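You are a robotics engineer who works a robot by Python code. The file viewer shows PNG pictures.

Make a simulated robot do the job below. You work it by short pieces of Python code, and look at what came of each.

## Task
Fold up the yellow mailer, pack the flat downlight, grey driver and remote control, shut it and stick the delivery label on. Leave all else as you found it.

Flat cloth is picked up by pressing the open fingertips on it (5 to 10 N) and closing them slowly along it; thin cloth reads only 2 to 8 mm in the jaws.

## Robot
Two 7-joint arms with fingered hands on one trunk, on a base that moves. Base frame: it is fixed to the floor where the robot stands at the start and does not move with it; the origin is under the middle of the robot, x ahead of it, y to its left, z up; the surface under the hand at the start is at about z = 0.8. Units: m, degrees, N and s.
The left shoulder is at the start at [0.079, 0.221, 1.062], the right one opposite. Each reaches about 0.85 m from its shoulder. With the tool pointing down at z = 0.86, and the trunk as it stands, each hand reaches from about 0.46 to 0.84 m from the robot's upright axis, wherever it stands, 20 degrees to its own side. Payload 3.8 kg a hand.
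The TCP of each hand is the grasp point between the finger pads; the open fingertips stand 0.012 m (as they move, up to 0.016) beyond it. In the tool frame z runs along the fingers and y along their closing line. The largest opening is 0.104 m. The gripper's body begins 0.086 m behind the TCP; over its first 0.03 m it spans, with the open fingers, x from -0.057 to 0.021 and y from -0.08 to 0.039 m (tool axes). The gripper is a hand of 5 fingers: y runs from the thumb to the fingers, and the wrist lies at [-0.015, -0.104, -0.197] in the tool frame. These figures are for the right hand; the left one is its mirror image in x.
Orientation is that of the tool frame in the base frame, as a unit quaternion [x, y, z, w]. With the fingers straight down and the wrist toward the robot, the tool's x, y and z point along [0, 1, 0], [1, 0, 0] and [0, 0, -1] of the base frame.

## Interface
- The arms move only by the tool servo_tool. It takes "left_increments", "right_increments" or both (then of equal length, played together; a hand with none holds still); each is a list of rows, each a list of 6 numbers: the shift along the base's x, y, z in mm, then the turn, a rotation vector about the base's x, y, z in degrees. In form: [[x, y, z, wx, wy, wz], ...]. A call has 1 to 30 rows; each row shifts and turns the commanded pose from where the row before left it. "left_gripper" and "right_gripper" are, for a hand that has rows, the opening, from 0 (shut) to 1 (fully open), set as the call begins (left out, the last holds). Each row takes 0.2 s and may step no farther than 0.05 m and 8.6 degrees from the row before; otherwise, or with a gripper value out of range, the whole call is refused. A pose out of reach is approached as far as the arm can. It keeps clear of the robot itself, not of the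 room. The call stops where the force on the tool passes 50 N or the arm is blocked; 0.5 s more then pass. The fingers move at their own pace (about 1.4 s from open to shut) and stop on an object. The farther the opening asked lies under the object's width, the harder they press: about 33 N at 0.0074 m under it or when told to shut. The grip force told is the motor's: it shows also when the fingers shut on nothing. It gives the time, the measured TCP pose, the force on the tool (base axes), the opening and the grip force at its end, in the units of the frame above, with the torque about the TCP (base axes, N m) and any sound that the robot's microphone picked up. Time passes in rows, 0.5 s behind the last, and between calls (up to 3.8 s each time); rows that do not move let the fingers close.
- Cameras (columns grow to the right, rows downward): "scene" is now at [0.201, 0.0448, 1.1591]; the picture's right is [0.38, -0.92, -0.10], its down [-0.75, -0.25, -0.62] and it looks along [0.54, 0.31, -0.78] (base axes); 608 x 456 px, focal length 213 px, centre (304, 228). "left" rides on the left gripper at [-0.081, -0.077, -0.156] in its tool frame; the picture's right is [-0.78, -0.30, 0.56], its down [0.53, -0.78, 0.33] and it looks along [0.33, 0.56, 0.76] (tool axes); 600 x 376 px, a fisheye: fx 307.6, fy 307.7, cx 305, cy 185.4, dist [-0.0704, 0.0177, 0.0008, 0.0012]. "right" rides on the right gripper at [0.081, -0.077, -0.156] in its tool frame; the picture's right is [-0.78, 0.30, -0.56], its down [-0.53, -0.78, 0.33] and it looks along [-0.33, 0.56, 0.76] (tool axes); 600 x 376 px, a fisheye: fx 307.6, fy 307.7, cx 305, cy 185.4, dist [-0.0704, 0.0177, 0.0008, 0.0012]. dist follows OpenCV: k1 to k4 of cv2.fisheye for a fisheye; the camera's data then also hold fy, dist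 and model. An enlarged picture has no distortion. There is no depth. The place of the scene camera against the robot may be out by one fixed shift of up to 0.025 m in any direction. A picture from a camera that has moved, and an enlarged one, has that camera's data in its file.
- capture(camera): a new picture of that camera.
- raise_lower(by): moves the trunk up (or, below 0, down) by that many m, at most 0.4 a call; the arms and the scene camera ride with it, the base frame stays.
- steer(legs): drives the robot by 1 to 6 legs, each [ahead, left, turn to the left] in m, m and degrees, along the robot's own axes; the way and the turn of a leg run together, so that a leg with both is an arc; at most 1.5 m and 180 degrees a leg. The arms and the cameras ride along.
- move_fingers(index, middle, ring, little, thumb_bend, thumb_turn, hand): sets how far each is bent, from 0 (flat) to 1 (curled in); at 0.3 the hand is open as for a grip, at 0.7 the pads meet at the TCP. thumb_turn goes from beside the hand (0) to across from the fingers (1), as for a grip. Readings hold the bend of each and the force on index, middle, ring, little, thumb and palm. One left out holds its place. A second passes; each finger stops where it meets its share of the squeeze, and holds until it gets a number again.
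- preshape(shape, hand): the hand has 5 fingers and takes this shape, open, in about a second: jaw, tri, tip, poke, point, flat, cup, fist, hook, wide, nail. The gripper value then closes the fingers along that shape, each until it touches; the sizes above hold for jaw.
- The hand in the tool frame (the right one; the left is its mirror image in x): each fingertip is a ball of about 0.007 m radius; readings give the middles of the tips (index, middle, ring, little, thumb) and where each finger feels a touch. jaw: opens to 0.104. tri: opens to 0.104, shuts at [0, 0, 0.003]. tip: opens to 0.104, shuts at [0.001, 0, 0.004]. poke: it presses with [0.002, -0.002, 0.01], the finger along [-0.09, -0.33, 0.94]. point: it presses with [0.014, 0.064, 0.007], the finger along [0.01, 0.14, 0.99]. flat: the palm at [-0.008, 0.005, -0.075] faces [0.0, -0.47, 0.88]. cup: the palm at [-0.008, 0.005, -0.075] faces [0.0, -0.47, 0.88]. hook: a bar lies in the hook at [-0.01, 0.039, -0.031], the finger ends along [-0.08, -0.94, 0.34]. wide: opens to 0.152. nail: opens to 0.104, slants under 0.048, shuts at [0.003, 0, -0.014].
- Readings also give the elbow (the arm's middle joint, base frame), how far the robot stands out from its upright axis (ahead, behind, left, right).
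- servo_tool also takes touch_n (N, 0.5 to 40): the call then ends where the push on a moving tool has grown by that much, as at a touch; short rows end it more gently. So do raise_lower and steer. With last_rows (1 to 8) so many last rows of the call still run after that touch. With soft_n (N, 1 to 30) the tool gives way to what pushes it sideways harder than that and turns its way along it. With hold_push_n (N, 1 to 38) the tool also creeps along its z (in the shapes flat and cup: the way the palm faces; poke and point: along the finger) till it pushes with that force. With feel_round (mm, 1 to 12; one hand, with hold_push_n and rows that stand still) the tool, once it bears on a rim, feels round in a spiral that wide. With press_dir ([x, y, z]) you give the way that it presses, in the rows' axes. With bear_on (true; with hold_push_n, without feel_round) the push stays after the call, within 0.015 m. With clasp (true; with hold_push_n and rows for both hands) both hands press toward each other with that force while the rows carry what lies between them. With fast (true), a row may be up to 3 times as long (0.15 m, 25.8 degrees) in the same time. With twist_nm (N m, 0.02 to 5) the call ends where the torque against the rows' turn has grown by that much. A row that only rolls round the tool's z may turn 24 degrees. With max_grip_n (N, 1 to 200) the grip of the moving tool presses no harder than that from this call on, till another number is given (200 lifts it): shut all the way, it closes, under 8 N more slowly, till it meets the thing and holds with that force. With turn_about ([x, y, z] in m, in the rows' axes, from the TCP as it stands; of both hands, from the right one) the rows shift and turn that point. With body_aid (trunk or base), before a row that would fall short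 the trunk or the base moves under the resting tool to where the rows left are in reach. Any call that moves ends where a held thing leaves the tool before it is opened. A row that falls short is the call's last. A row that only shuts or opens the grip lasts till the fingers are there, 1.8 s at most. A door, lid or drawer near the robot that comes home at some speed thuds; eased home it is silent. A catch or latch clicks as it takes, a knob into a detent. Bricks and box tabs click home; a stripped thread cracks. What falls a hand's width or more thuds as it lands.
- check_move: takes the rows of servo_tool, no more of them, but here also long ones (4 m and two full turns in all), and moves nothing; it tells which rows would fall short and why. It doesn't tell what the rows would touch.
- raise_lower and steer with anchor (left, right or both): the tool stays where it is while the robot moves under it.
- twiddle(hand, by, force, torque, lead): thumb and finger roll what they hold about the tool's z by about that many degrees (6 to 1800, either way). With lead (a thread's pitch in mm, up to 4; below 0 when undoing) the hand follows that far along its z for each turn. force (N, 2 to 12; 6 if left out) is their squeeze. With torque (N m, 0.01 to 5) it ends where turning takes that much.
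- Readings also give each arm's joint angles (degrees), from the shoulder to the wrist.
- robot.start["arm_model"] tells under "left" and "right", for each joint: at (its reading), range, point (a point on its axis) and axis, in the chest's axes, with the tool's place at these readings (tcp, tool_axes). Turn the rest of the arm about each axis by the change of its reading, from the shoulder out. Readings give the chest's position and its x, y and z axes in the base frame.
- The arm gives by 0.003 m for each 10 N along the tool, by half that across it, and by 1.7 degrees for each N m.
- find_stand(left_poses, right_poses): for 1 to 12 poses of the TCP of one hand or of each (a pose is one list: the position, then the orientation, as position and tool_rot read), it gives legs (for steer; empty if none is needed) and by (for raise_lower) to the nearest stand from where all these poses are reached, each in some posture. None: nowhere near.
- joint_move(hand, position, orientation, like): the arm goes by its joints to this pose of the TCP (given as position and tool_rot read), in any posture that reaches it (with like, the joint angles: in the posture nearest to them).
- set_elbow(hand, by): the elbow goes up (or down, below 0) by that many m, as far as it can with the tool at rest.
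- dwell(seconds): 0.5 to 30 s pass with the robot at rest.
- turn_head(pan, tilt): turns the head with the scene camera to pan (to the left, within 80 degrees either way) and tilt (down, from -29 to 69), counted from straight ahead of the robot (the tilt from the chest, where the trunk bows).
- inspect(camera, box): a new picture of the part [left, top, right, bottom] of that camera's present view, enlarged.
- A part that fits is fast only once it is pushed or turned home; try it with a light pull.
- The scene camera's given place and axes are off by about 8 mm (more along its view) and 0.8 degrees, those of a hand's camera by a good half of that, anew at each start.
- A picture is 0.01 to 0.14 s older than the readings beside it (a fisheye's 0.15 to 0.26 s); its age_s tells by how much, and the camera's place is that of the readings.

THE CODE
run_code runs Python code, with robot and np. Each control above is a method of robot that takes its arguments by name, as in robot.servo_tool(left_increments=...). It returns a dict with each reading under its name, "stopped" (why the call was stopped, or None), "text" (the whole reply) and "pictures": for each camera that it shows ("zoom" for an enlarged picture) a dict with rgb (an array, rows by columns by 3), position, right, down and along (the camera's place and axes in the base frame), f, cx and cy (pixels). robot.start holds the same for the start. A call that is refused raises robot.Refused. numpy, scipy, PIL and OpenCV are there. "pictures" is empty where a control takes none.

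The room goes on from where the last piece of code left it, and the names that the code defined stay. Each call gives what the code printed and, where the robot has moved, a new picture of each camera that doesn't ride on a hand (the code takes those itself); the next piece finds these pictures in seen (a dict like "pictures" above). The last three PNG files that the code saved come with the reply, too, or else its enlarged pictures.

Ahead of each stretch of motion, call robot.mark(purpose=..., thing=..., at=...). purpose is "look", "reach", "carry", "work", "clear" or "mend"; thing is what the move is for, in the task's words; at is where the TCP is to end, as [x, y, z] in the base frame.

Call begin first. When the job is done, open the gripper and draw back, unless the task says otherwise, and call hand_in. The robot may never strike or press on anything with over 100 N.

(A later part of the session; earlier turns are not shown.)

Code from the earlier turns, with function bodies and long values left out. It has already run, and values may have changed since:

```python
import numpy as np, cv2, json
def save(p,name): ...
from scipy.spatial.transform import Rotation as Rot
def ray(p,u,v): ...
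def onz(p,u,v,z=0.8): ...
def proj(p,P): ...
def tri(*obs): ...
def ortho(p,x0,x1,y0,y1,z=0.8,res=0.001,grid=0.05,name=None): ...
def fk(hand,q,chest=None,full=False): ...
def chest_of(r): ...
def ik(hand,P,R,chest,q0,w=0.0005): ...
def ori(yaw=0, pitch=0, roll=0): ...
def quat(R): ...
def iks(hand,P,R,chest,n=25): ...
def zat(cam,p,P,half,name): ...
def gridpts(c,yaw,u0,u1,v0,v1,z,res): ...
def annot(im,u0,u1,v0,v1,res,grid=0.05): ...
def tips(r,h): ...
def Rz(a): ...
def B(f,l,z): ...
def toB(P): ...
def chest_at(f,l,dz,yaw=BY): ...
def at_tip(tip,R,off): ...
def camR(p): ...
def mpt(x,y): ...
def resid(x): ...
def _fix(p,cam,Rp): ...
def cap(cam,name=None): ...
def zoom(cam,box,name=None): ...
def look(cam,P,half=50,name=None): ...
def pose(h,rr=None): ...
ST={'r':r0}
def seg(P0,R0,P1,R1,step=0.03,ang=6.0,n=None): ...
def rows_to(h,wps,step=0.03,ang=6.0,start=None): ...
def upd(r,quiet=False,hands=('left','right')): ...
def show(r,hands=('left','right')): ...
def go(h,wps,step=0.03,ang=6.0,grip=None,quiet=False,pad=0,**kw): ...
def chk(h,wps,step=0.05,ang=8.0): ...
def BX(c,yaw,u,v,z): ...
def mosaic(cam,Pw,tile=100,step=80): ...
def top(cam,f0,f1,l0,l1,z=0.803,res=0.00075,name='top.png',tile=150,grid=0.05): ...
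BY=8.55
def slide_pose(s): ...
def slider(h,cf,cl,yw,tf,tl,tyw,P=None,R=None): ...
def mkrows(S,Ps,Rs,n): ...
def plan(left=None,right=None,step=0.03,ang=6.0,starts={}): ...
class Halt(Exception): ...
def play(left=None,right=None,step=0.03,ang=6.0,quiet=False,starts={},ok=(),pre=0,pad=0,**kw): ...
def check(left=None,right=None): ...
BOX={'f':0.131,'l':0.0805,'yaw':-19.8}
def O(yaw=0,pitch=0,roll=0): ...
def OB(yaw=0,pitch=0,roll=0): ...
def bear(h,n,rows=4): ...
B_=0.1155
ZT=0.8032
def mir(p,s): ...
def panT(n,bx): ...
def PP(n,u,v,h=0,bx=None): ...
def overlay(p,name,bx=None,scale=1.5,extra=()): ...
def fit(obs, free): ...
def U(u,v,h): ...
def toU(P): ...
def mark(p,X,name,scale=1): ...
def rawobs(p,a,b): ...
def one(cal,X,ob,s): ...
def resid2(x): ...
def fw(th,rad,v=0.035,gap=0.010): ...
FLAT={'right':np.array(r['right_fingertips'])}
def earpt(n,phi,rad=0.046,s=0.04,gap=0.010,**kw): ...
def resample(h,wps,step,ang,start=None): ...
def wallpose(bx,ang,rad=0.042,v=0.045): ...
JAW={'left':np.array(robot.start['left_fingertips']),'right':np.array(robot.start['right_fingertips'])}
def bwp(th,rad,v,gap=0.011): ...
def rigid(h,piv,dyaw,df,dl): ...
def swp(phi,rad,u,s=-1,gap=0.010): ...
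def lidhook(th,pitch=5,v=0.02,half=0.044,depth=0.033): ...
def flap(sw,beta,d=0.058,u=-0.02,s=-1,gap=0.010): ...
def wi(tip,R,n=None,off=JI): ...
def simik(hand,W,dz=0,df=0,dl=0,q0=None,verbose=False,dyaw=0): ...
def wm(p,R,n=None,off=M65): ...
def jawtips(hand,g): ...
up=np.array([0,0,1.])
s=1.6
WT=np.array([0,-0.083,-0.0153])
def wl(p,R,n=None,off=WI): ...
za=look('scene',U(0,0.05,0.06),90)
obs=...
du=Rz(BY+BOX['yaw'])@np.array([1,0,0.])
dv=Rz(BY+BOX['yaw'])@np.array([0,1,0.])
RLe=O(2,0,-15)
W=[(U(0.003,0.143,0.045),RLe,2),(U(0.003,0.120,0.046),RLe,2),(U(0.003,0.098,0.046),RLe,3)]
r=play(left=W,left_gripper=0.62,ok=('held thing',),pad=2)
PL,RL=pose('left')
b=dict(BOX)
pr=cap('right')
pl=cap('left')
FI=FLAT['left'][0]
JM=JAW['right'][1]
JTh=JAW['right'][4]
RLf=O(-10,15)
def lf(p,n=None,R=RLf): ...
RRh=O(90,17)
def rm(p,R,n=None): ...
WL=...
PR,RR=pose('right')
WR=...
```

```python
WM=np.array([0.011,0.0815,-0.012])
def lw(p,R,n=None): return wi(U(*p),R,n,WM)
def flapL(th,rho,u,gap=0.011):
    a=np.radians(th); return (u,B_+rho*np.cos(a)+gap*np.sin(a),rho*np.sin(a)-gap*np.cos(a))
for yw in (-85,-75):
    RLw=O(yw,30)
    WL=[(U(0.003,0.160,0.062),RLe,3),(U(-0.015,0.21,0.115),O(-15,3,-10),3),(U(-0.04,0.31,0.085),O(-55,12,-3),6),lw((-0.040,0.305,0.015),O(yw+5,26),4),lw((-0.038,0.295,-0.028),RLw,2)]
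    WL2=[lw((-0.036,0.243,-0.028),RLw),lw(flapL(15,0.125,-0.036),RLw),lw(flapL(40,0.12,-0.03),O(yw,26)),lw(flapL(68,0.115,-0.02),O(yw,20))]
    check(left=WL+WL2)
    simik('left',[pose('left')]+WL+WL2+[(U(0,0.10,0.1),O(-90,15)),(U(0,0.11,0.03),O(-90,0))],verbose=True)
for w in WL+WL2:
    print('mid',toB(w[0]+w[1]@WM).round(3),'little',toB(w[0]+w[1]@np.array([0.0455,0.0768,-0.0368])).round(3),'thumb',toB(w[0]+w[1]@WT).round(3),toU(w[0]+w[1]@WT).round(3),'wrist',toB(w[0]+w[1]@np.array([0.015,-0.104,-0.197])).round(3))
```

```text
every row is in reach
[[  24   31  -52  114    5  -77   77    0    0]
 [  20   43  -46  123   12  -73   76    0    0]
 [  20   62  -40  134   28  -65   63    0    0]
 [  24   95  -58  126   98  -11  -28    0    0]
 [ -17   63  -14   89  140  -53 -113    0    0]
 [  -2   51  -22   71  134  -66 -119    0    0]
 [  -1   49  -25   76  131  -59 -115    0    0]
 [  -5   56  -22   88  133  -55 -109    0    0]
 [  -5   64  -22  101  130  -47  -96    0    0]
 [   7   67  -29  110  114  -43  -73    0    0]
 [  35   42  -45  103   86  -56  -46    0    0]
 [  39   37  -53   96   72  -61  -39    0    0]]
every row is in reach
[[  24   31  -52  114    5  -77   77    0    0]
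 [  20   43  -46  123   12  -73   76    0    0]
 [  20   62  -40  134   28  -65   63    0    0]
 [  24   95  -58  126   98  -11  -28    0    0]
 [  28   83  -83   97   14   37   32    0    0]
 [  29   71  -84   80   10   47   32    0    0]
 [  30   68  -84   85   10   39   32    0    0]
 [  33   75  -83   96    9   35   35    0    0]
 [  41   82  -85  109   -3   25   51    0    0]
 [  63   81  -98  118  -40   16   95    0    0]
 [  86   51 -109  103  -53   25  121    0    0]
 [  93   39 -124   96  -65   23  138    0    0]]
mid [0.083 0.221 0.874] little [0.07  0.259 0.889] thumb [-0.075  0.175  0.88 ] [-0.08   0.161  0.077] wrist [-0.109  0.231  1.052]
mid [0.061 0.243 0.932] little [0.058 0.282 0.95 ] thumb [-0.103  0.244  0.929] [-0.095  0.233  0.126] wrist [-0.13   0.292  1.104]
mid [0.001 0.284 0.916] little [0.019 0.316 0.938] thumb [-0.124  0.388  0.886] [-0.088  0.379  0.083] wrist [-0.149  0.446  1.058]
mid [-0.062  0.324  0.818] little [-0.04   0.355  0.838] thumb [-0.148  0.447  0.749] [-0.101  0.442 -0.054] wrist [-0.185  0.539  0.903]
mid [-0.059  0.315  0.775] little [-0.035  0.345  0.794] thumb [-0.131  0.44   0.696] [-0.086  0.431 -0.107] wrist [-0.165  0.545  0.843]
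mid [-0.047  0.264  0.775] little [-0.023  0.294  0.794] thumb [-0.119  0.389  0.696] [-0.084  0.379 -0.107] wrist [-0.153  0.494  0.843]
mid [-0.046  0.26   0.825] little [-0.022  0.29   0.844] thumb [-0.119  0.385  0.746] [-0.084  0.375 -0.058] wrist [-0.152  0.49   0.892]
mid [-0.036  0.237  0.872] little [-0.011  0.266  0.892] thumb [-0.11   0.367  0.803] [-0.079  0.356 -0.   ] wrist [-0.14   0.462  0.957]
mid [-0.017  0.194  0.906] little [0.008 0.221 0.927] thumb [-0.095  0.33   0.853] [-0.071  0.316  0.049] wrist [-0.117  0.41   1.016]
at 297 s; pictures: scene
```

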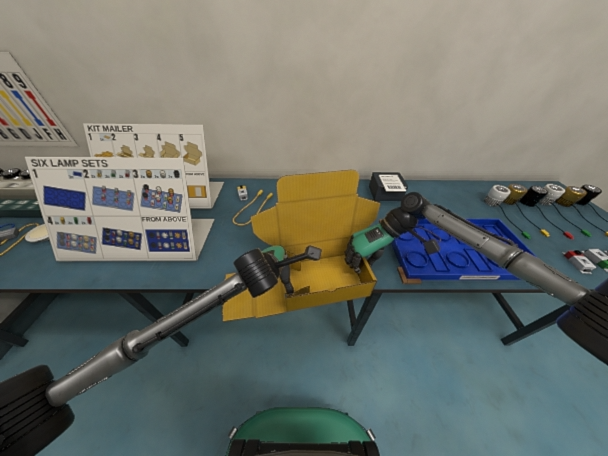

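```python
def simpath(hand,W,step=0.03,ang=6):
    rows=plan(**{hand:W},step=step,ang=ang)[hand+'_increments']; P,R=pose(hand); out=[]
    for x in rows:
        P=P+np.array(x[:3])/1000; R=Rot.from_rotvec(np.radians(x[3:])).as_matrix()@R; out.append((P,R))
    return out
RLw=O(-86,30)
WL=[(U(0.003,0.160,0.064),RLe,3),(U(-0.02,0.20,0.118),O(-22,3,-10),4),(U(-0.035,0.245,0.11),O(-72,8,-3),7),lw((-0.038,0.29,0.055),O(-86,20),4),lw((-0.038,0.298,0.0),O(-86,27),2),lw((-0.038,0.292,-0.028),RLw,2)]
WL2=[lw((-0.036,0.243,-0.028),RLw),lw(flapL(15,0.125,-0.036),RLw),lw(flapL(40,0.12,-0.03),O(-86,26)),lw(flapL(68,0.115,-0.02),O(-88,20))]
check(left=WL+WL2)
simik('left',simpath('left',WL+WL2),verbose=True);
```

```text
every row is in reach
[[  23   35  -50  117    7  -76   77    0    0]
 [  22   39  -48  120    9  -75   76    0    0]
 [  21   43  -46  123   12  -74   76    0    0]
 [  21   47  -45  126   16  -71   72    0    0]
 [  21   52  -44  129   21  -69   67    0    0]
 [  21   57  -43  131   26  -65   62    0    0]
 [  22   62  -41  133   31  -62   57    0    0]
 [  22   66  -41  133   37  -56   50    0    0]
 [  22   70  -41  132   43  -49   42    0    0]
 [  23   73  -42  131   50  -43   31    0    0]
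 [  23   75  -43  130   59  -39   19    0    0]
 [  24   77  -43  128   69  -36    4    0    0]
 [  24   78  -43  126   80  -36  -11    0    0]
 [  24   78  -42  124   90  -38  -25    0    0]
 [  20   80  -41  121  102  -35  -43    0    0]
 [  12   83  -39  116  120  -33  -67    0    0]
 [   6   84  -37  110  136  -36  -88    0    0]
 [   1   82  -35  102  145  -42 -104    0    0]
 [   0   77  -35   94  148  -49 -113    0    0]
 [   1   70  -36   86  147  -54 -117    0    0]
 [   3   64  -37   78  147  -58 -121    0    0]
 [   4   60  -37   74  146  -60 -123    0    0]
 [   6   57  -38   71  145  -61 -124    0    0]
 [   7   56  -40   74  144  -57 -121    0    0]
 [   6   58  -39   80  144  -54 -119    0    0]
 [   4   63  -38   87  146  -51 -116    0    0]
 [   5   67  -38   94  144  -47 -110    0    0]
 [   8   71  -39  100  141  -43 -103    0    0]
 [  14   71  -42  105  133  -41  -92    0    0]
 [  21   71  -45  108  123  -42  -80    0    0]]
at 297 s; pictures: scene
```

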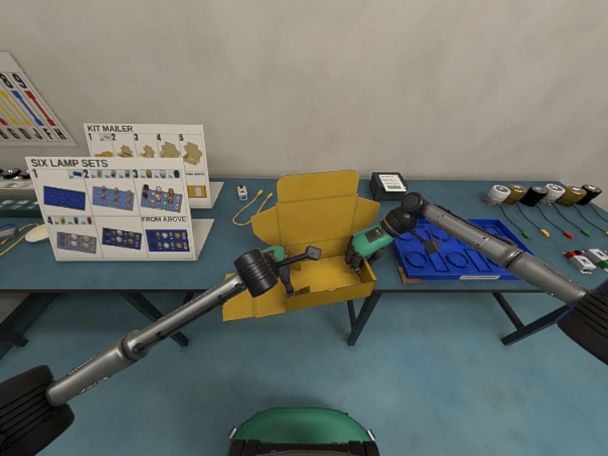

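```python
PR,RR=pose('right')
WR1=[(PR+0.004*up,RR,3),(U(-0.008,-0.105,0.114),O(90,0),5),(U(-0.008,0.0,0.114),O(90,5),6)]
WR2=[rm((0.002,0.15,0.105),O(90,15),8)]
robot.mark(purpose='reach',thing='yellow mailer: under the left side flap, and the left ears',at=WL[-1][0].tolist())
r=play(left=WL[:3],right=WR1,right_gripper=1.0,ok=('held thing',),quiet=True); print(r['stopped'])
if not r['stopped']:
    r=play(left=WL[3:],right=WR2,left_gripper=1.0)
print(toU(tips(r,'left')).round(3)); print(toU(tips(r,'right')).round(3))
b=dict(BOX); b.update(feL=72,beL=72)
za=look('scene',U(0,0.08,0.05),85); overlay(za,'os.png',b,1.6)
pr=cap('right'); overlay(pr,'or.png',b,1.6)
pl=cap('left'); overlay(pl,'ol.png',b,1.6)
```

```text
None
t 302.1 stopped: None
  left B [-0.0869  0.3717  0.7244] z [ 0.12 -0.48 -0.87] y [ 0.22 -0.84  0.5 ] F [-0.7 -1.   0. ] w 0.151 ff [0.0, 0.0, 0.0, 0.0, 0.1, 0.1] q [3, 56, -33, 70, 142, -64, -123]
  right B [0.0099 0.1206 0.8973] z [-0.05  0.26 -0.96] y [-0.18  0.95  0.26] F [-0.2  0.6 -0.9] w 0.0982 ff [0.0, 0.0, 0.1, 0.0, 0.0, 0.0] q [51, 26, -60, 84, 98, -65, -65]
  > left joints allow a turn about the tool's z of: [90.0, -100.0]
  > right joints allow a turn about the tool's z of: [210.0, -120.0]
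[[-0.057  0.292 -0.025]
 [-0.04   0.292 -0.027]
 [-0.024  0.294 -0.023]
 [-0.007  0.311 -0.007]
 [-0.06   0.436 -0.107]]
[[-0.014  0.147  0.106]
 [ 0.004  0.15   0.106]
 [ 0.021  0.15   0.11 ]
 [ 0.037  0.141  0.128]
 [-0.007  0.036  0.076]]
at 302 s; pictures: scene, os.png, or.png, ol.png
```

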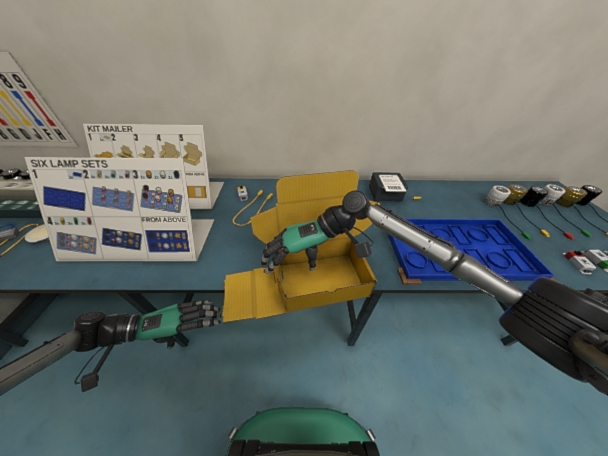

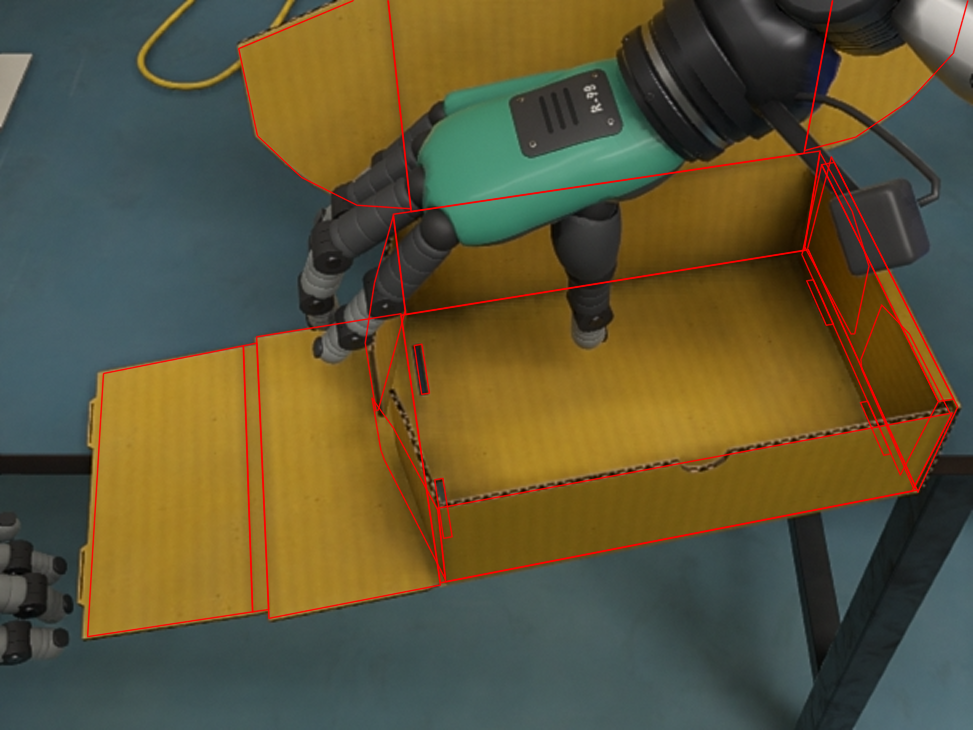

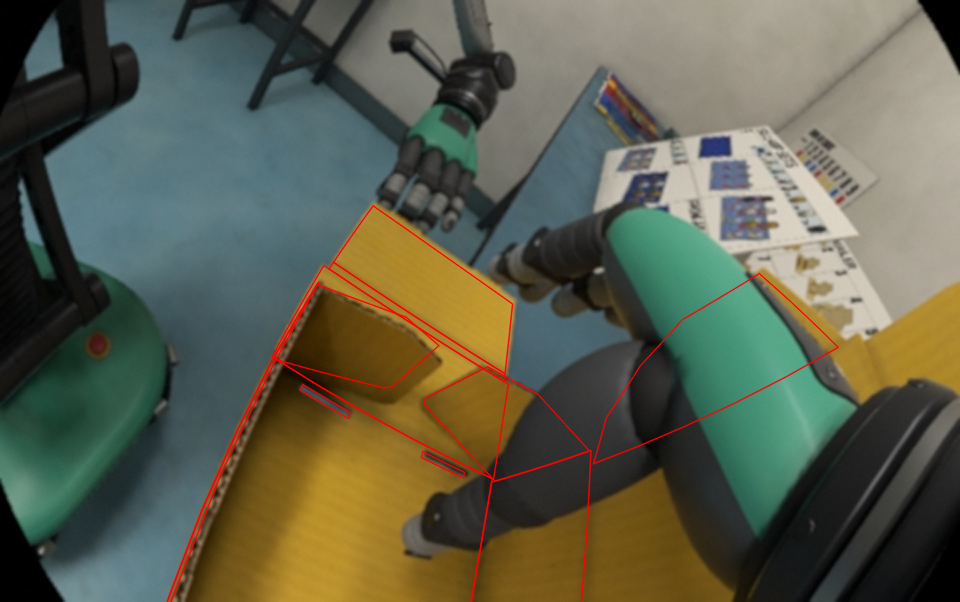

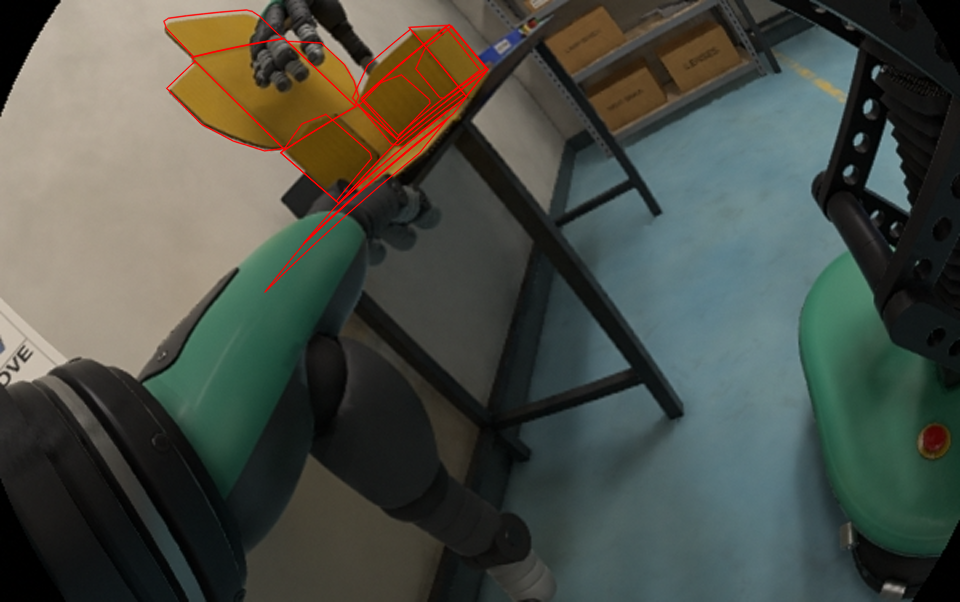

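```python
W=[rm((0.005,0.149,0.049),O(90,17),3),rm((0.005,0.1185,0.047),O(90,17),3),rm((0.005,0.1185,0.0425),O(90,17),1)]
print(toU(W[-1][0]+W[-1][1]@JTh).round(4))
robot.mark(purpose='work',thing='yellow mailer: hold the left ears in and the floor down',at=W[-1][0].tolist())
r=play(right=W)
r=upd(robot.servo_tool(right_increments=[[0.]*6]*5,hold_push_n=14,bear_on=True,press_dir=[0,0,-1]),hands=('right',))
print(toU(tips(r,'right')).round(3))
b=dict(BOX); b.update(feL=92,beL=92)
za=look('scene',U(0,0.08,0.05),85); overlay(za,'os.png',b,1.6)
zl=look('left',U(0,0.115,0.04),50); overlay(zl,'ol.png',b,1.2)
```

```text
[-0.0053  0.004   0.0094]
t 304.0 stopped: None
  right B [0.019  0.0897 0.8353] z [-0.05  0.29 -0.96] y [-0.18  0.94  0.29] F [0.4 1.1 5.1] w 0.0984 ff [0.5, 0.0, 0.0, 4.8, 0.0, 0.0] q [46, 26, -58, 74, 101, -66, -79]
  > right joints allow a turn about the tool's z of: [180.0, -110.0]
t 305.6 stopped: None
  right B [0.0189 0.0899 0.8279] z [-0.04  0.29 -0.96] y [-0.18  0.94  0.29] F [-1.2  1.1 11. ] w 0.1033 ff [0.6, 0.0, 0.0, 2.1, 7.8, 0.0] q [45, 25, -58, 73, 101, -65, -80]
  > right joints allow a turn about the tool's z of: [180.0, -100.0]
[[-0.01   0.116  0.038]
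 [ 0.007  0.117  0.038]
 [ 0.024  0.117  0.042]
 [ 0.039  0.109  0.061]
 [-0.003  0.003  0.005]]
at 306 s; pictures: scene, os.png, ol.png
```

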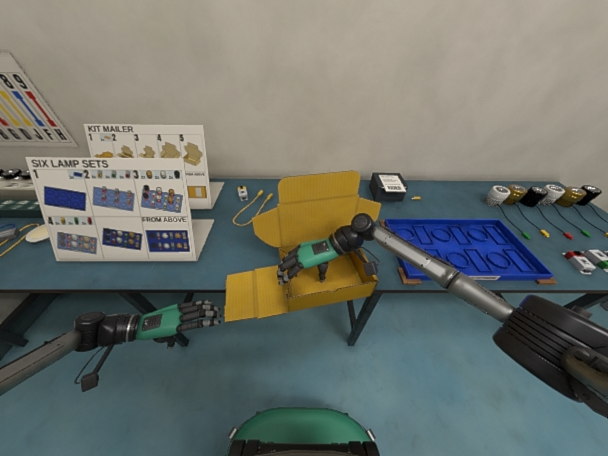

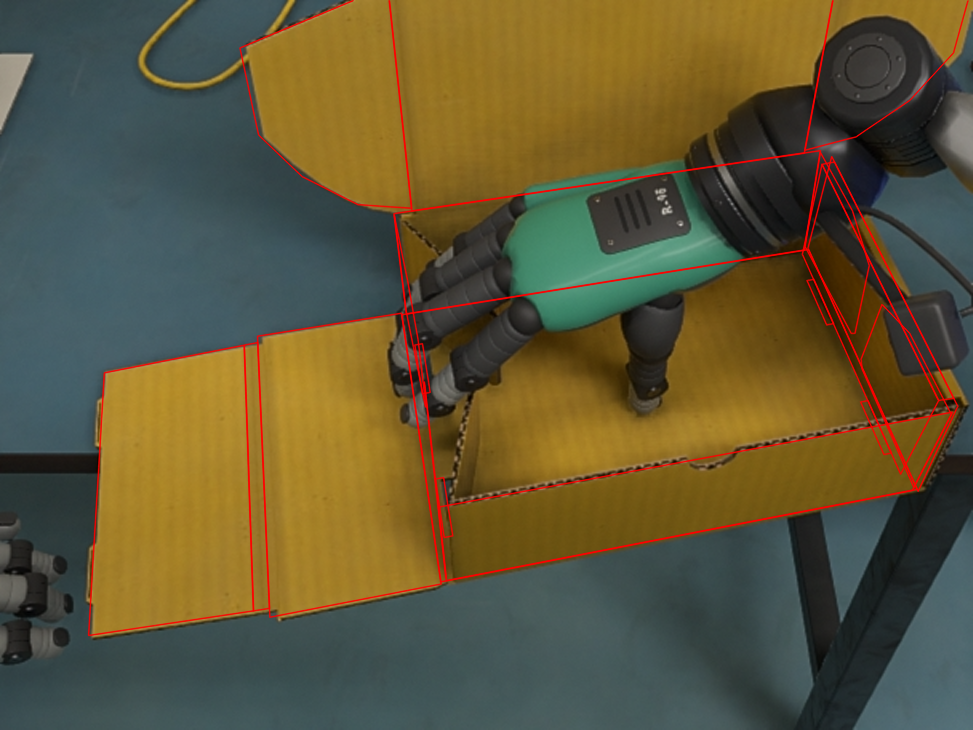

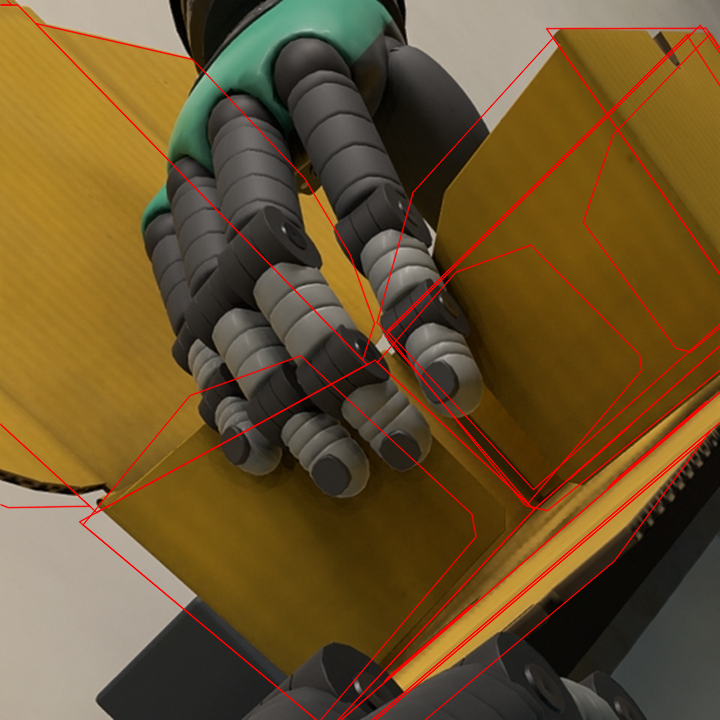

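```python
BOX['l']-=0.003
WL2=[lw((-0.036,0.246,-0.027),RLw,2),lw(flapL(12,0.127,-0.036),RLw,2),lw(flapL(28,0.125,-0.034),O(-86,29),2),lw(flapL(45,0.122,-0.03),O(-86,26),2),lw(flapL(60,0.12,-0.024),O(-87,22),2),lw(flapL(72,0.12,-0.018),O(-88,20),2)]
robot.mark(purpose='work',thing='yellow mailer: raise the left side wall',at=WL2[-1][0].tolist())
r=play(left=WL2,pad=1); show(r,('right',))
print(toU(tips(r,'left')).round(3)); print(toU(tips(r,'right')).round(3))
b=dict(BOX); b.update(feL=100,beL=110,swL=68,stL=4,iwL=4)
za=look('scene',U(0,0.08,0.05),85); overlay(za,'os.png',b,1.6)
pr=cap('right'); overlay(pr,'or.png',b,1.6)
pl=cap('left'); overlay(pl,'ol.png',b,1.6)
```

```text
t 310.0 stopped: None
  left B [-0.0395  0.2534  0.8742] z [ 0.08 -0.34 -0.94] y [ 0.21 -0.91  0.34] F [-0.1  1.3 -0.8] w 0.1513 ff [0.0, 0.8, 0.0, 0.0, 0.1, 0.1] q [19, 69, -42, 109, 119, -42, -76]
  > left joints allow a turn about the tool's z of: [150.0, -20.0]
t 310.0 stopped: None
  right B [0.0201 0.0893 0.8282] z [-0.04  0.27 -0.96] y [-0.18  0.95  0.27] F [ 1.4 -0.3 14.3] w 0.0968 ff [0.5, 0.0, 0.0, 1.1, 13.2, 0.0] q [46, 25, -58, 73, 100, -66, -79]
  > left joints allow a turn about the tool's z of: [150.0, -20.0]
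[[-0.033  0.162  0.113]
 [-0.017  0.161  0.112]
 [ 0.     0.163  0.115]
 [ 0.018  0.177  0.133]
 [-0.033  0.318  0.057]]
[[-0.008  0.119  0.038]
 [ 0.009  0.12   0.037]
 [ 0.026  0.12   0.041]
 [ 0.042  0.114  0.061]
 [-0.002  0.005  0.009]]
at 312 s; pictures: scene, os.png, or.png, ol.png
```

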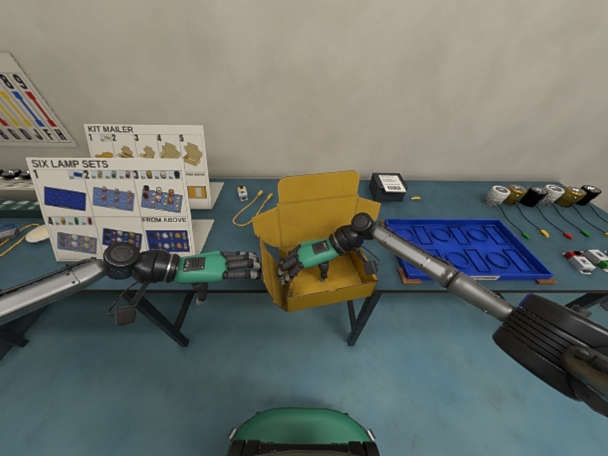

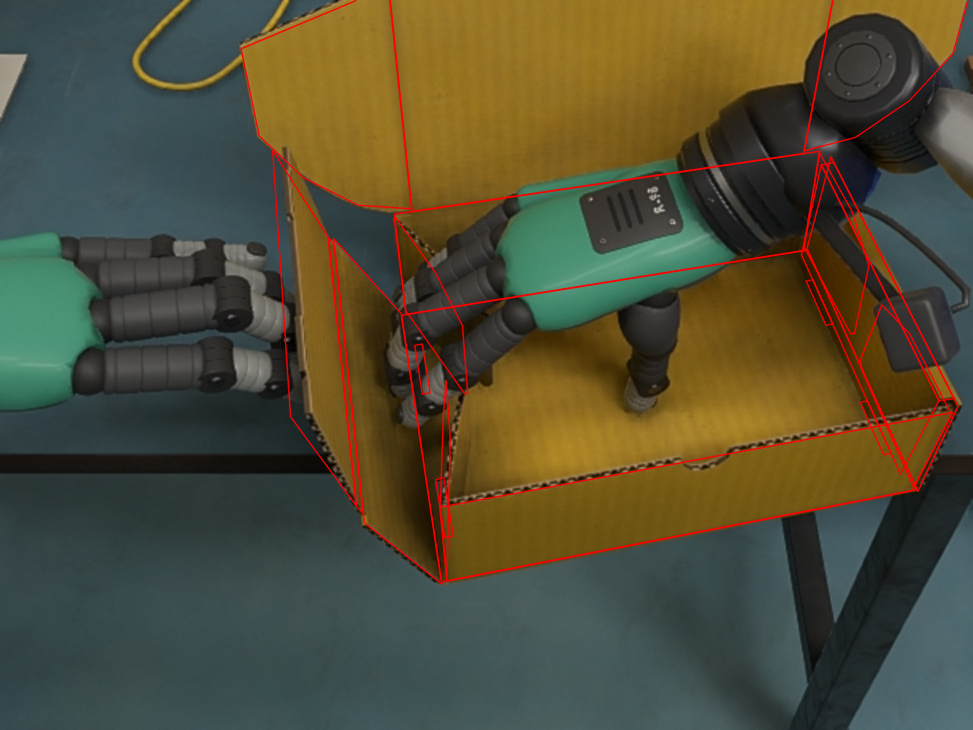

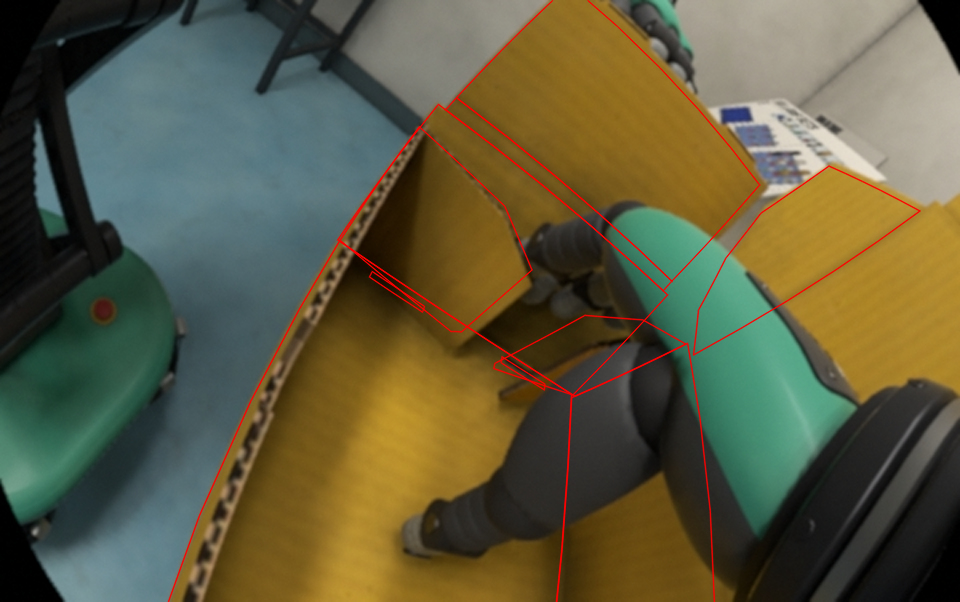

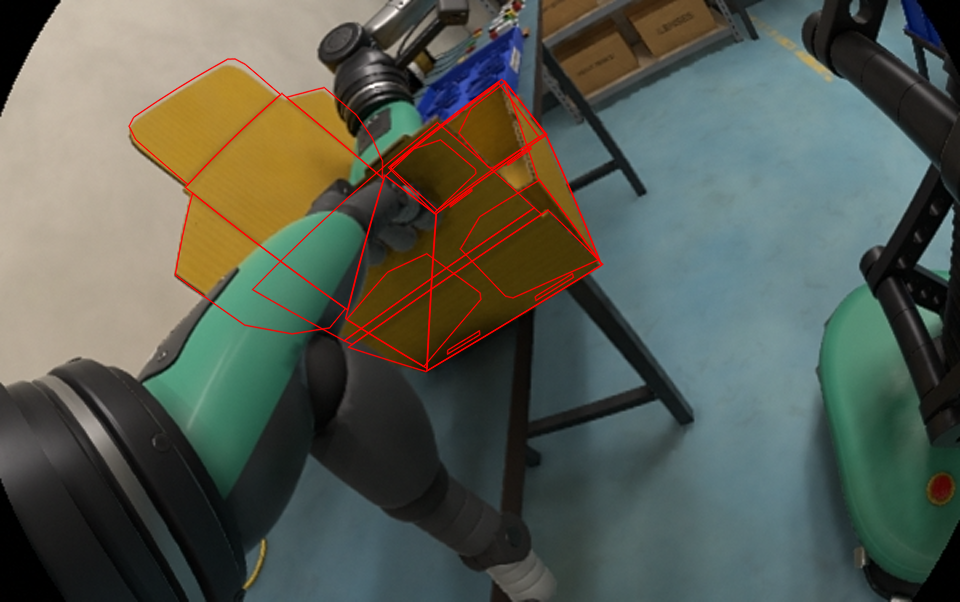

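```python
LM45=np.array([0.011,0.042,0.0045])
PR,RR=pose('right'); PL,RL=pose('left')
RLq=O(-88,20)
WLb=[(at_tip(U(-0.018,0.252,0.075),RLq,LM45),RLq,4),(at_tip(U(-0.018,0.252,0.075),RLq,LM45),RLq,3)]
WRb=[(PR,RR,3),(PR+0.082*up,O(88,12),4)]
WRc=[(U(-0.04,0.01,0.118),O(45,5),6),(U(-0.076,-0.03,0.105),O(3,3),6),(U(-0.0765,-0.03,0.046),O(0,3),3)]
check(left=WLb,right=WRb+WRc)
robot.mark(purpose='reach',thing='yellow mailer: its front wall',at=WRc[-1][0].tolist())
r=play(left=WLb,right=WRb,left_gripper=0.45,ok=('held thing',))
r=play(right=WRc,right_gripper=0.4)
print(toU(tips(r,'right')).round(3))
b=dict(BOX); b.update(feL=82,beL=80,swL=36,stL=3,iwL=3)
za=look('scene',U(0,0.06,0.05),90); overlay(za,'os.png',b,1.6)
pr=cap('right'); overlay(pr,'or.png',b,1.6)
pl=cap('left'); overlay(pl,'ol.png',b,1.6)
```

```text
every row is in reach
t 316.6 stopped: None
  left B [-0.0516  0.3115  0.8667] z [ 0.08 -0.34 -0.94] y [ 0.21 -0.92  0.34] F [-0.3 -0.6 -0.7] w 0.0707 ff [0.1, 0.1, 0.0, 0.1, 0.0, 0.0] q [11, 75, -36, 106, 132, -45, -89]
  right B [0.0189 0.0886 0.9016] z [-0.04  0.23 -0.97] y [-0.15  0.96  0.23] F [ 0.2 -0.   0.2] w 0.104 ff [0.0, 0.1, 0.1, 0.1, 0.0, 0.1] q [50, 29, -57, 85, 97, -68, -64]
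  > left joints allow a turn about the tool's z of: [140.0, -30.0]
  > right joints allow a turn about the tool's z of: [150.0, -120.0]
t 320.5 stopped: None
  right B [-0.0346 -0.0149  0.8508] z [ 0.05  0.01 -1.  ] y [0.98 0.18 0.05] F [0.4 0.4 0.5] w 0.0423 ff [0.0, 0.1, 0.0, 0.1, 0.0, 0.1] q [26, 48, -58, 127, 11, -70, 58]
  > right joints allow a turn about the tool's z of: [80.0, -230.0]
[[-0.048 -0.025  0.045]
 [-0.047 -0.041  0.045]
 [-0.046 -0.059  0.049]
 [-0.047 -0.073  0.063]
 [-0.104 -0.03   0.043]]
at 321 s; pictures: scene, os.png, or.png, ol.png
```

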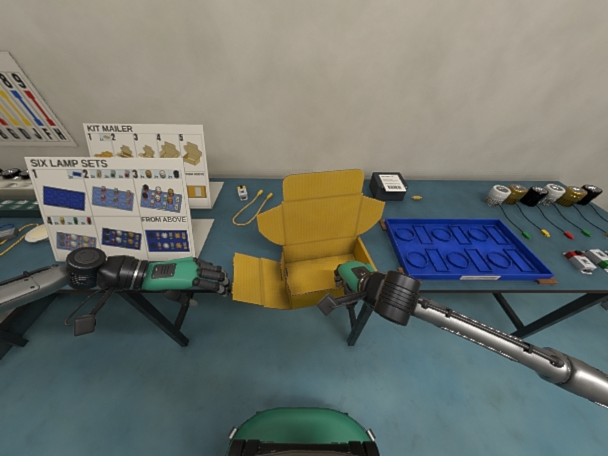

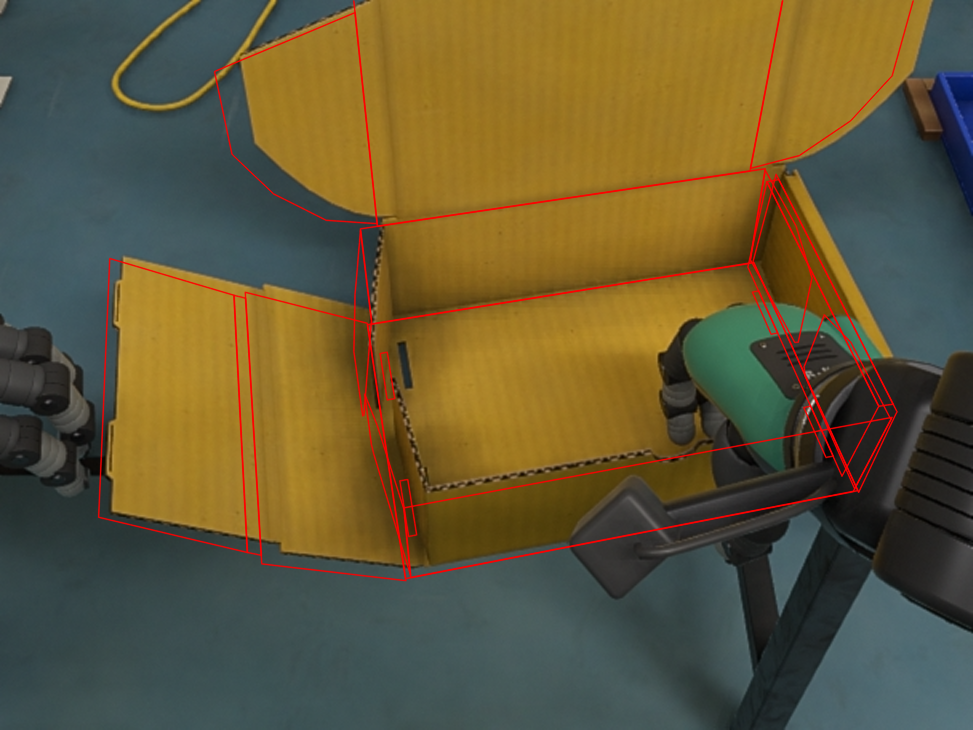

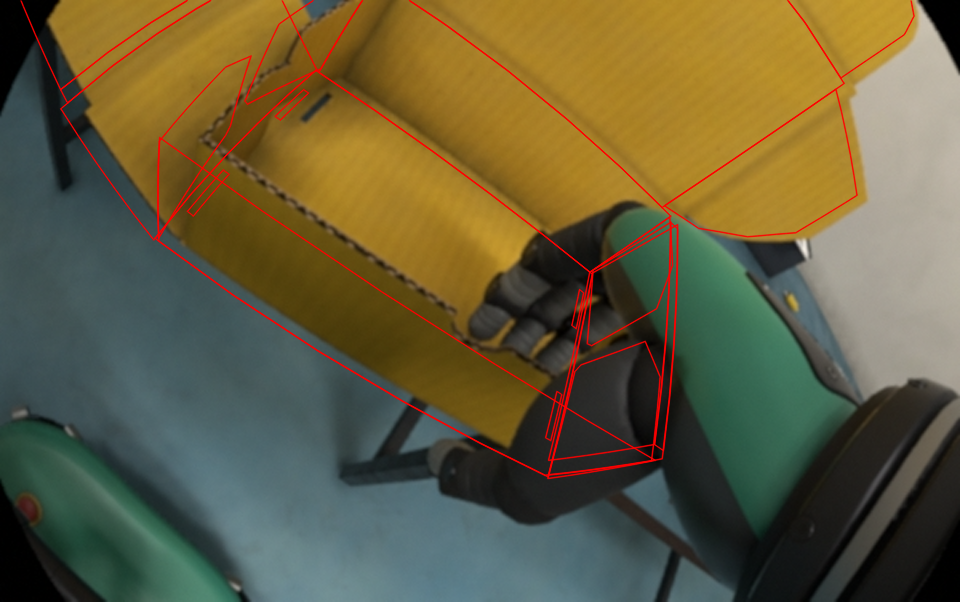

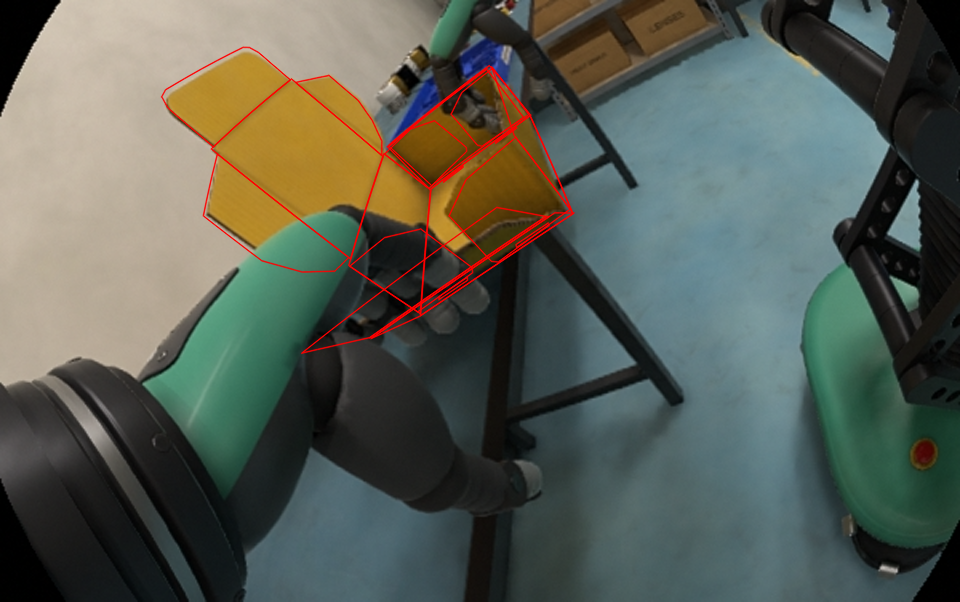

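```python
BOX.update(b)
obs=[(za,'base',0.039,0.109,405/s,365/s),(za,'iwL',-0.068,0.27,112/s,513/s),(za,'iwL',0.068,0.27,124/s,257/s),(za,'swL',0.0755,0.192,264/s,285/s),(za,'swL',-0.0755,0.192,281/s,552/s),(za,'fw',-0.149,0.011,651/s,453/s),(za,'fw',-0.149,0.113,428/s,489/s),(za,'dfL',0.263,0.17,240/s,56/s),(za,'swR',0.0755,-0.192,797/s,171/s),(za,'feL',-0.131,0.1825,393/s,379/s),(za,'bw',0.148,0.113,385/s,222/s),
(pr,'base',0.039,0.109,316/s,108/s),(pr,'fw',-0.149,0.113,204/s,139/s)]
fit(obs,['f','l','yaw','fw','bw','lid','swL','iwL','feL'])
PR,RR=pose('right'); PL,RL=pose('left'); u_=toU(PR); print(u_.round(4))
Pg=U(-0.0775,u_[1],0.046)
robot.mark(purpose='carry',thing='yellow mailer: slide it fully onto the bench',at=B(0.012,-0.02,0.85).tolist())
r=play(right=[(Pg,O(0,2),2)],right_gripper=0.0,max_grip_n=25,pad=2)
PR2,RR2=rigid('right',U(0,0,0),-11.5,0.088-BOX['f'],0.003-BOX['l'])
RLq=OB(-78,20)
r=play(right=[(PR2+0.0005*up,RR2,8)],left=[(at_tip(B(0.06,0.250,ZT+0.075),RLq,LM45),RLq,8)],pad=1)
BOX.update(f=0.088,l=0.003,yaw=0)
r=upd(robot.servo_tool(right_increments=[[0.]*6]*4,hold_push_n=14,bear_on=True,press_dir=[0,0,-1]),hands=('right',))
za=look('scene',U(0,0.06,0.05),90); overlay(za,'os.png',BOX,1.6)
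pr=cap('right'); overlay(pr,'or.png',BOX,1.6)
```

```text
{'f': 0.0388, 'l': 0.0173, 'yaw': 9.9, 'fw': 90.0, 'bw': 85.7, 'lid': -2.5, 'swL': 32.1, 'iwL': 1.0, 'feL': 84.3} res mm [1.9 0.5 1.  0.3 0.5 1.7 1.1 1.4 1.6 0.4 0.4 2.5 3.2]
[-0.0779 -0.0192  0.0476]
t 321.8 stopped: None
  right B [-0.0359 -0.0152  0.8498] z [ 0.03  0.   -1.  ] y [0.98 0.17 0.03] F [0.  0.1 0.1] w 0.0152 ff [0.0, 0.0, 0.4, 0.1, 0.1, 0.0] q [27, 47, -58, 126, 12, -71, 58]
  > right joints allow a turn about the tool's z of: [60.0, -230.0]
t 324.2 stopped: None
  left B [0.0407 0.29   0.8724] z [ 0.07 -0.33 -0.94] y [ 0.2  -0.92  0.34] F [1.3 7.1 5.4] w 0.0703 ff [4.0, 4.6, 0.0, 0.0, 0.0, 0.0] q [31, 56, -41, 87, 117, -58, -80]
  right B [ 0.0055 -0.0156  0.8508] z [ 0.03 -0.01 -1.  ] y [ 1.   -0.03  0.03] F [-3.9 -6.7  1.3] w 0.0 ff [10.7, 5.7, 1.5, 3.6, 24.6, 0.0] q [30, 39, -57, 118, 9, -78, 63]
  > left joints allow a turn about the tool's z of: [120.0, -40.0]
  > right joints allow a turn about the tool's z of: [80.0, -230.0]
t 325.4 stopped: None
  right B [ 0.0052 -0.0151  0.8485] z [ 0.04 -0.01 -1.  ] y [ 1.   -0.03  0.04] F [-4.5 -7.7 13.6] w 0.0 ff [12.3, 6.1, 1.5, 4.7, 27.4, 0.1] q [30, 39, -58, 117, 8, -78, 63]
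  > right joints allow a turn about the tool's z of: [60.0, -230.0]
at 325 s; pictures: scene, os.png, or.png
```

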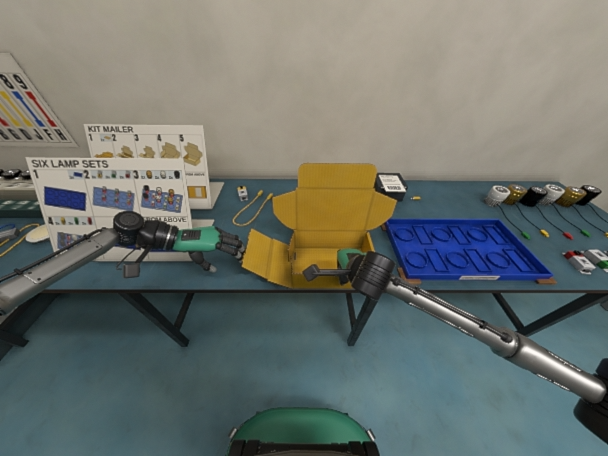

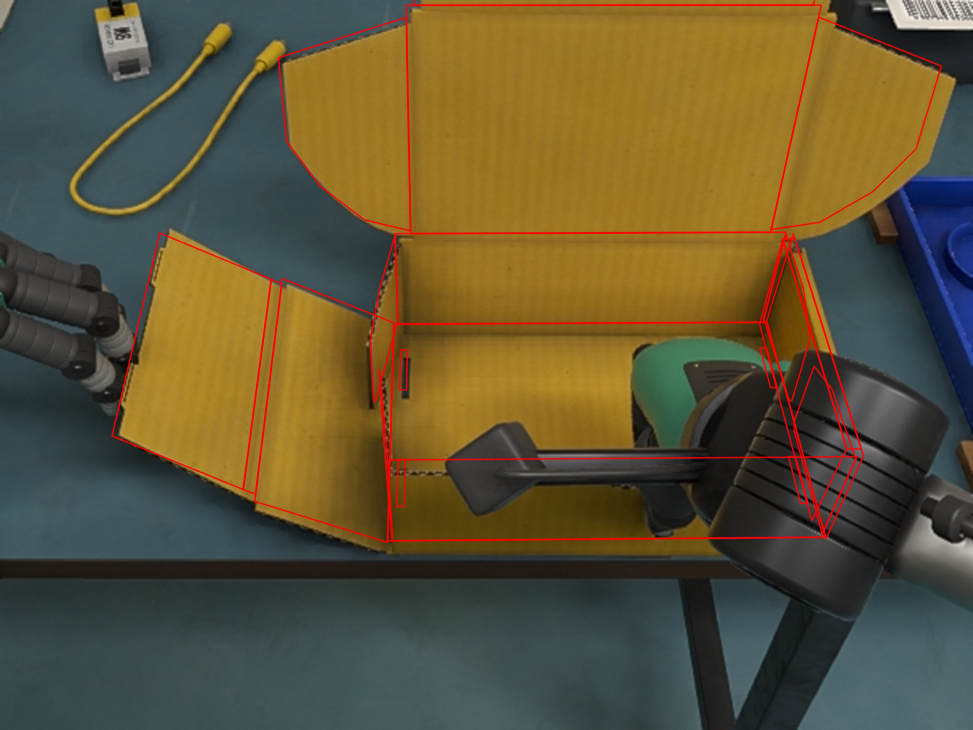

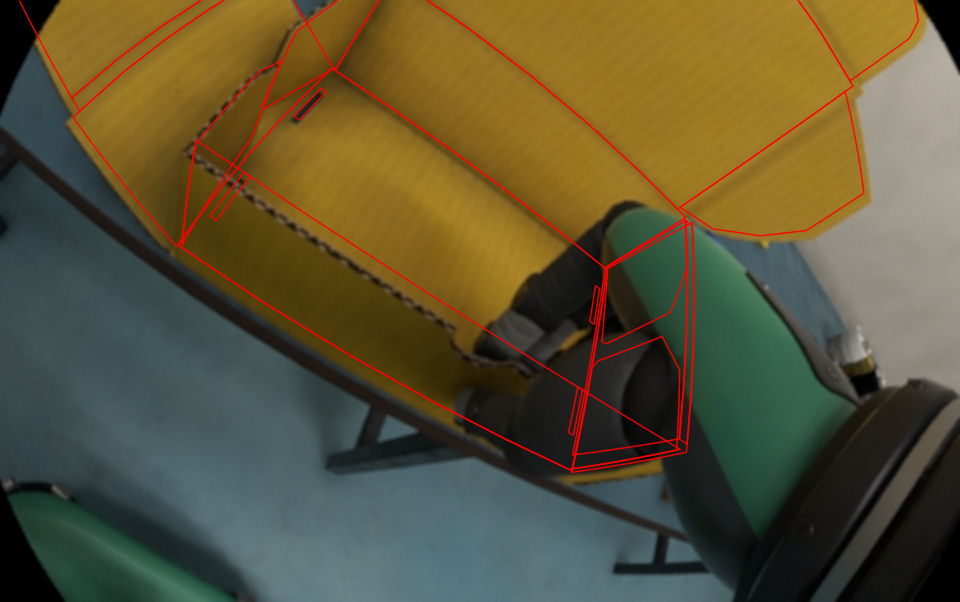

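```python
obs=[(za,'base',0.039,0.109,406/s,378/s),(za,'iwL',-0.068,0.27,119/s,436/s),(za,'iwL',0.068,0.27,170/s,230/s),(za,'swL',0.0755,0.192,286/s,284/s),(za,'swL',-0.0755,0.192,255/s,511/s),(za,'fw',-0.149,0.113,390/s,472/s),(za,'dfL',0.263,0.17,280/s,64/s),(za,'swR',0.0755,-0.192,806/s,250/s),(za,'dfR',0.263,-0.17,955/s,77/s),(za,'bw',0.148,0.113,399/s,238/s),
(pr,'base',0.039,0.109,308/s,107/s),(pr,'fw',-0.149,0.113,186/s,152/s)]
fit(obs,['f','l','yaw','fw','bw','lid','swL','iwL'])
print(toU(tips(ST['r'],'left')).round(3), toU(PP('iwL',0,0.273)).round(3))
def l45(p,R,n=None): return wi(U(*p),R,n,LM45)
def tipL(th,u): 
    a=np.radians(th); return (u,B_+0.154*np.cos(a)+0.009,0.154*np.sin(a)-0.024)
def fl(sw,beta,d=0.056,u=0.004): return tuple(toU(flap(sw,beta,d,u,s=1)))
W=[l45((-0.02,0.259,0.066),O(-78,25),2),l45((-0.02,0.254,0.058),O(-78,27),1),l45(tipL(42,-0.018),O(-79,27),2),l45(tipL(56,-0.014),O(-80,26),2),l45(tipL(72,-0.008),O(-83,24),2),l45(fl(85,8,u=-0.002),O(-86,21),2),l45(fl(90,25),O(-89,18),2),l45(fl(90,48),O(-90,16),2)]
check(left=W)
robot.mark(purpose='work',thing='yellow mailer: roll the left flap over the ears',at=W[-1][0].tolist())
r=play(left=W,pad=1); show(r,('right',))
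b=dict(BOX); b.update(feL=90,beL=90,swL=90,stL=30,iwL=18)
za=look('scene',U(0,0.06,0.05),90); overlay(za,'os.png',b,1.6)
pr=cap('right'); overlay(pr,'or.png',b,1.6)
pl=cap('left'); overlay(pl,'ol.png',b,1.6)
```

```text
{'f': 0.0787, 'l': 0.001, 'yaw': -1.0, 'fw': 90.6, 'bw': 83.5, 'lid': 0.7, 'swL': 32.5, 'iwL': 6.5} res mm [0.5 0.2 0.2 0.4 0.5 1.3 1.8 2.8 1.  0.5 2.7 0.8]
[[-0.039  0.247  0.079]
 [-0.023  0.251  0.08 ]
 [-0.008  0.256  0.083]
 [ 0.006  0.263  0.095]
 [-0.053  0.326  0.052]] [0.    0.241 0.095]
every row is in reach
t 329.1 stopped: None
  left B [0.0744 0.1222 0.9147] z [-0.   -0.27 -0.96] y [-0.02 -0.96  0.27] F [0.6 2.4 1.3] w 0.0694 ff [2.3, 0.0, 0.0, 0.0, 0.0, 0.1] q [52, 34, -55, 79, 102, -65, -66]
  > left joints allow a turn about the tool's z of: [110.0, -220.0]
t 329.1 stopped: None
  right B [ 0.0088 -0.0148  0.848 ] z [ 0.04 -0.01 -1.  ] y [ 1.   -0.03  0.04] F [-0.3 -6.3 13.4] w 0.0 ff [12.5, 5.5, 1.3, 5.3, 25.1, 0.0] q [30, 39, -58, 117, 8, -78, 63]
  > left joints allow a turn about the tool's z of: [110.0, -220.0]
at 329 s; pictures: scene, os.png, or.png, ol.png
```

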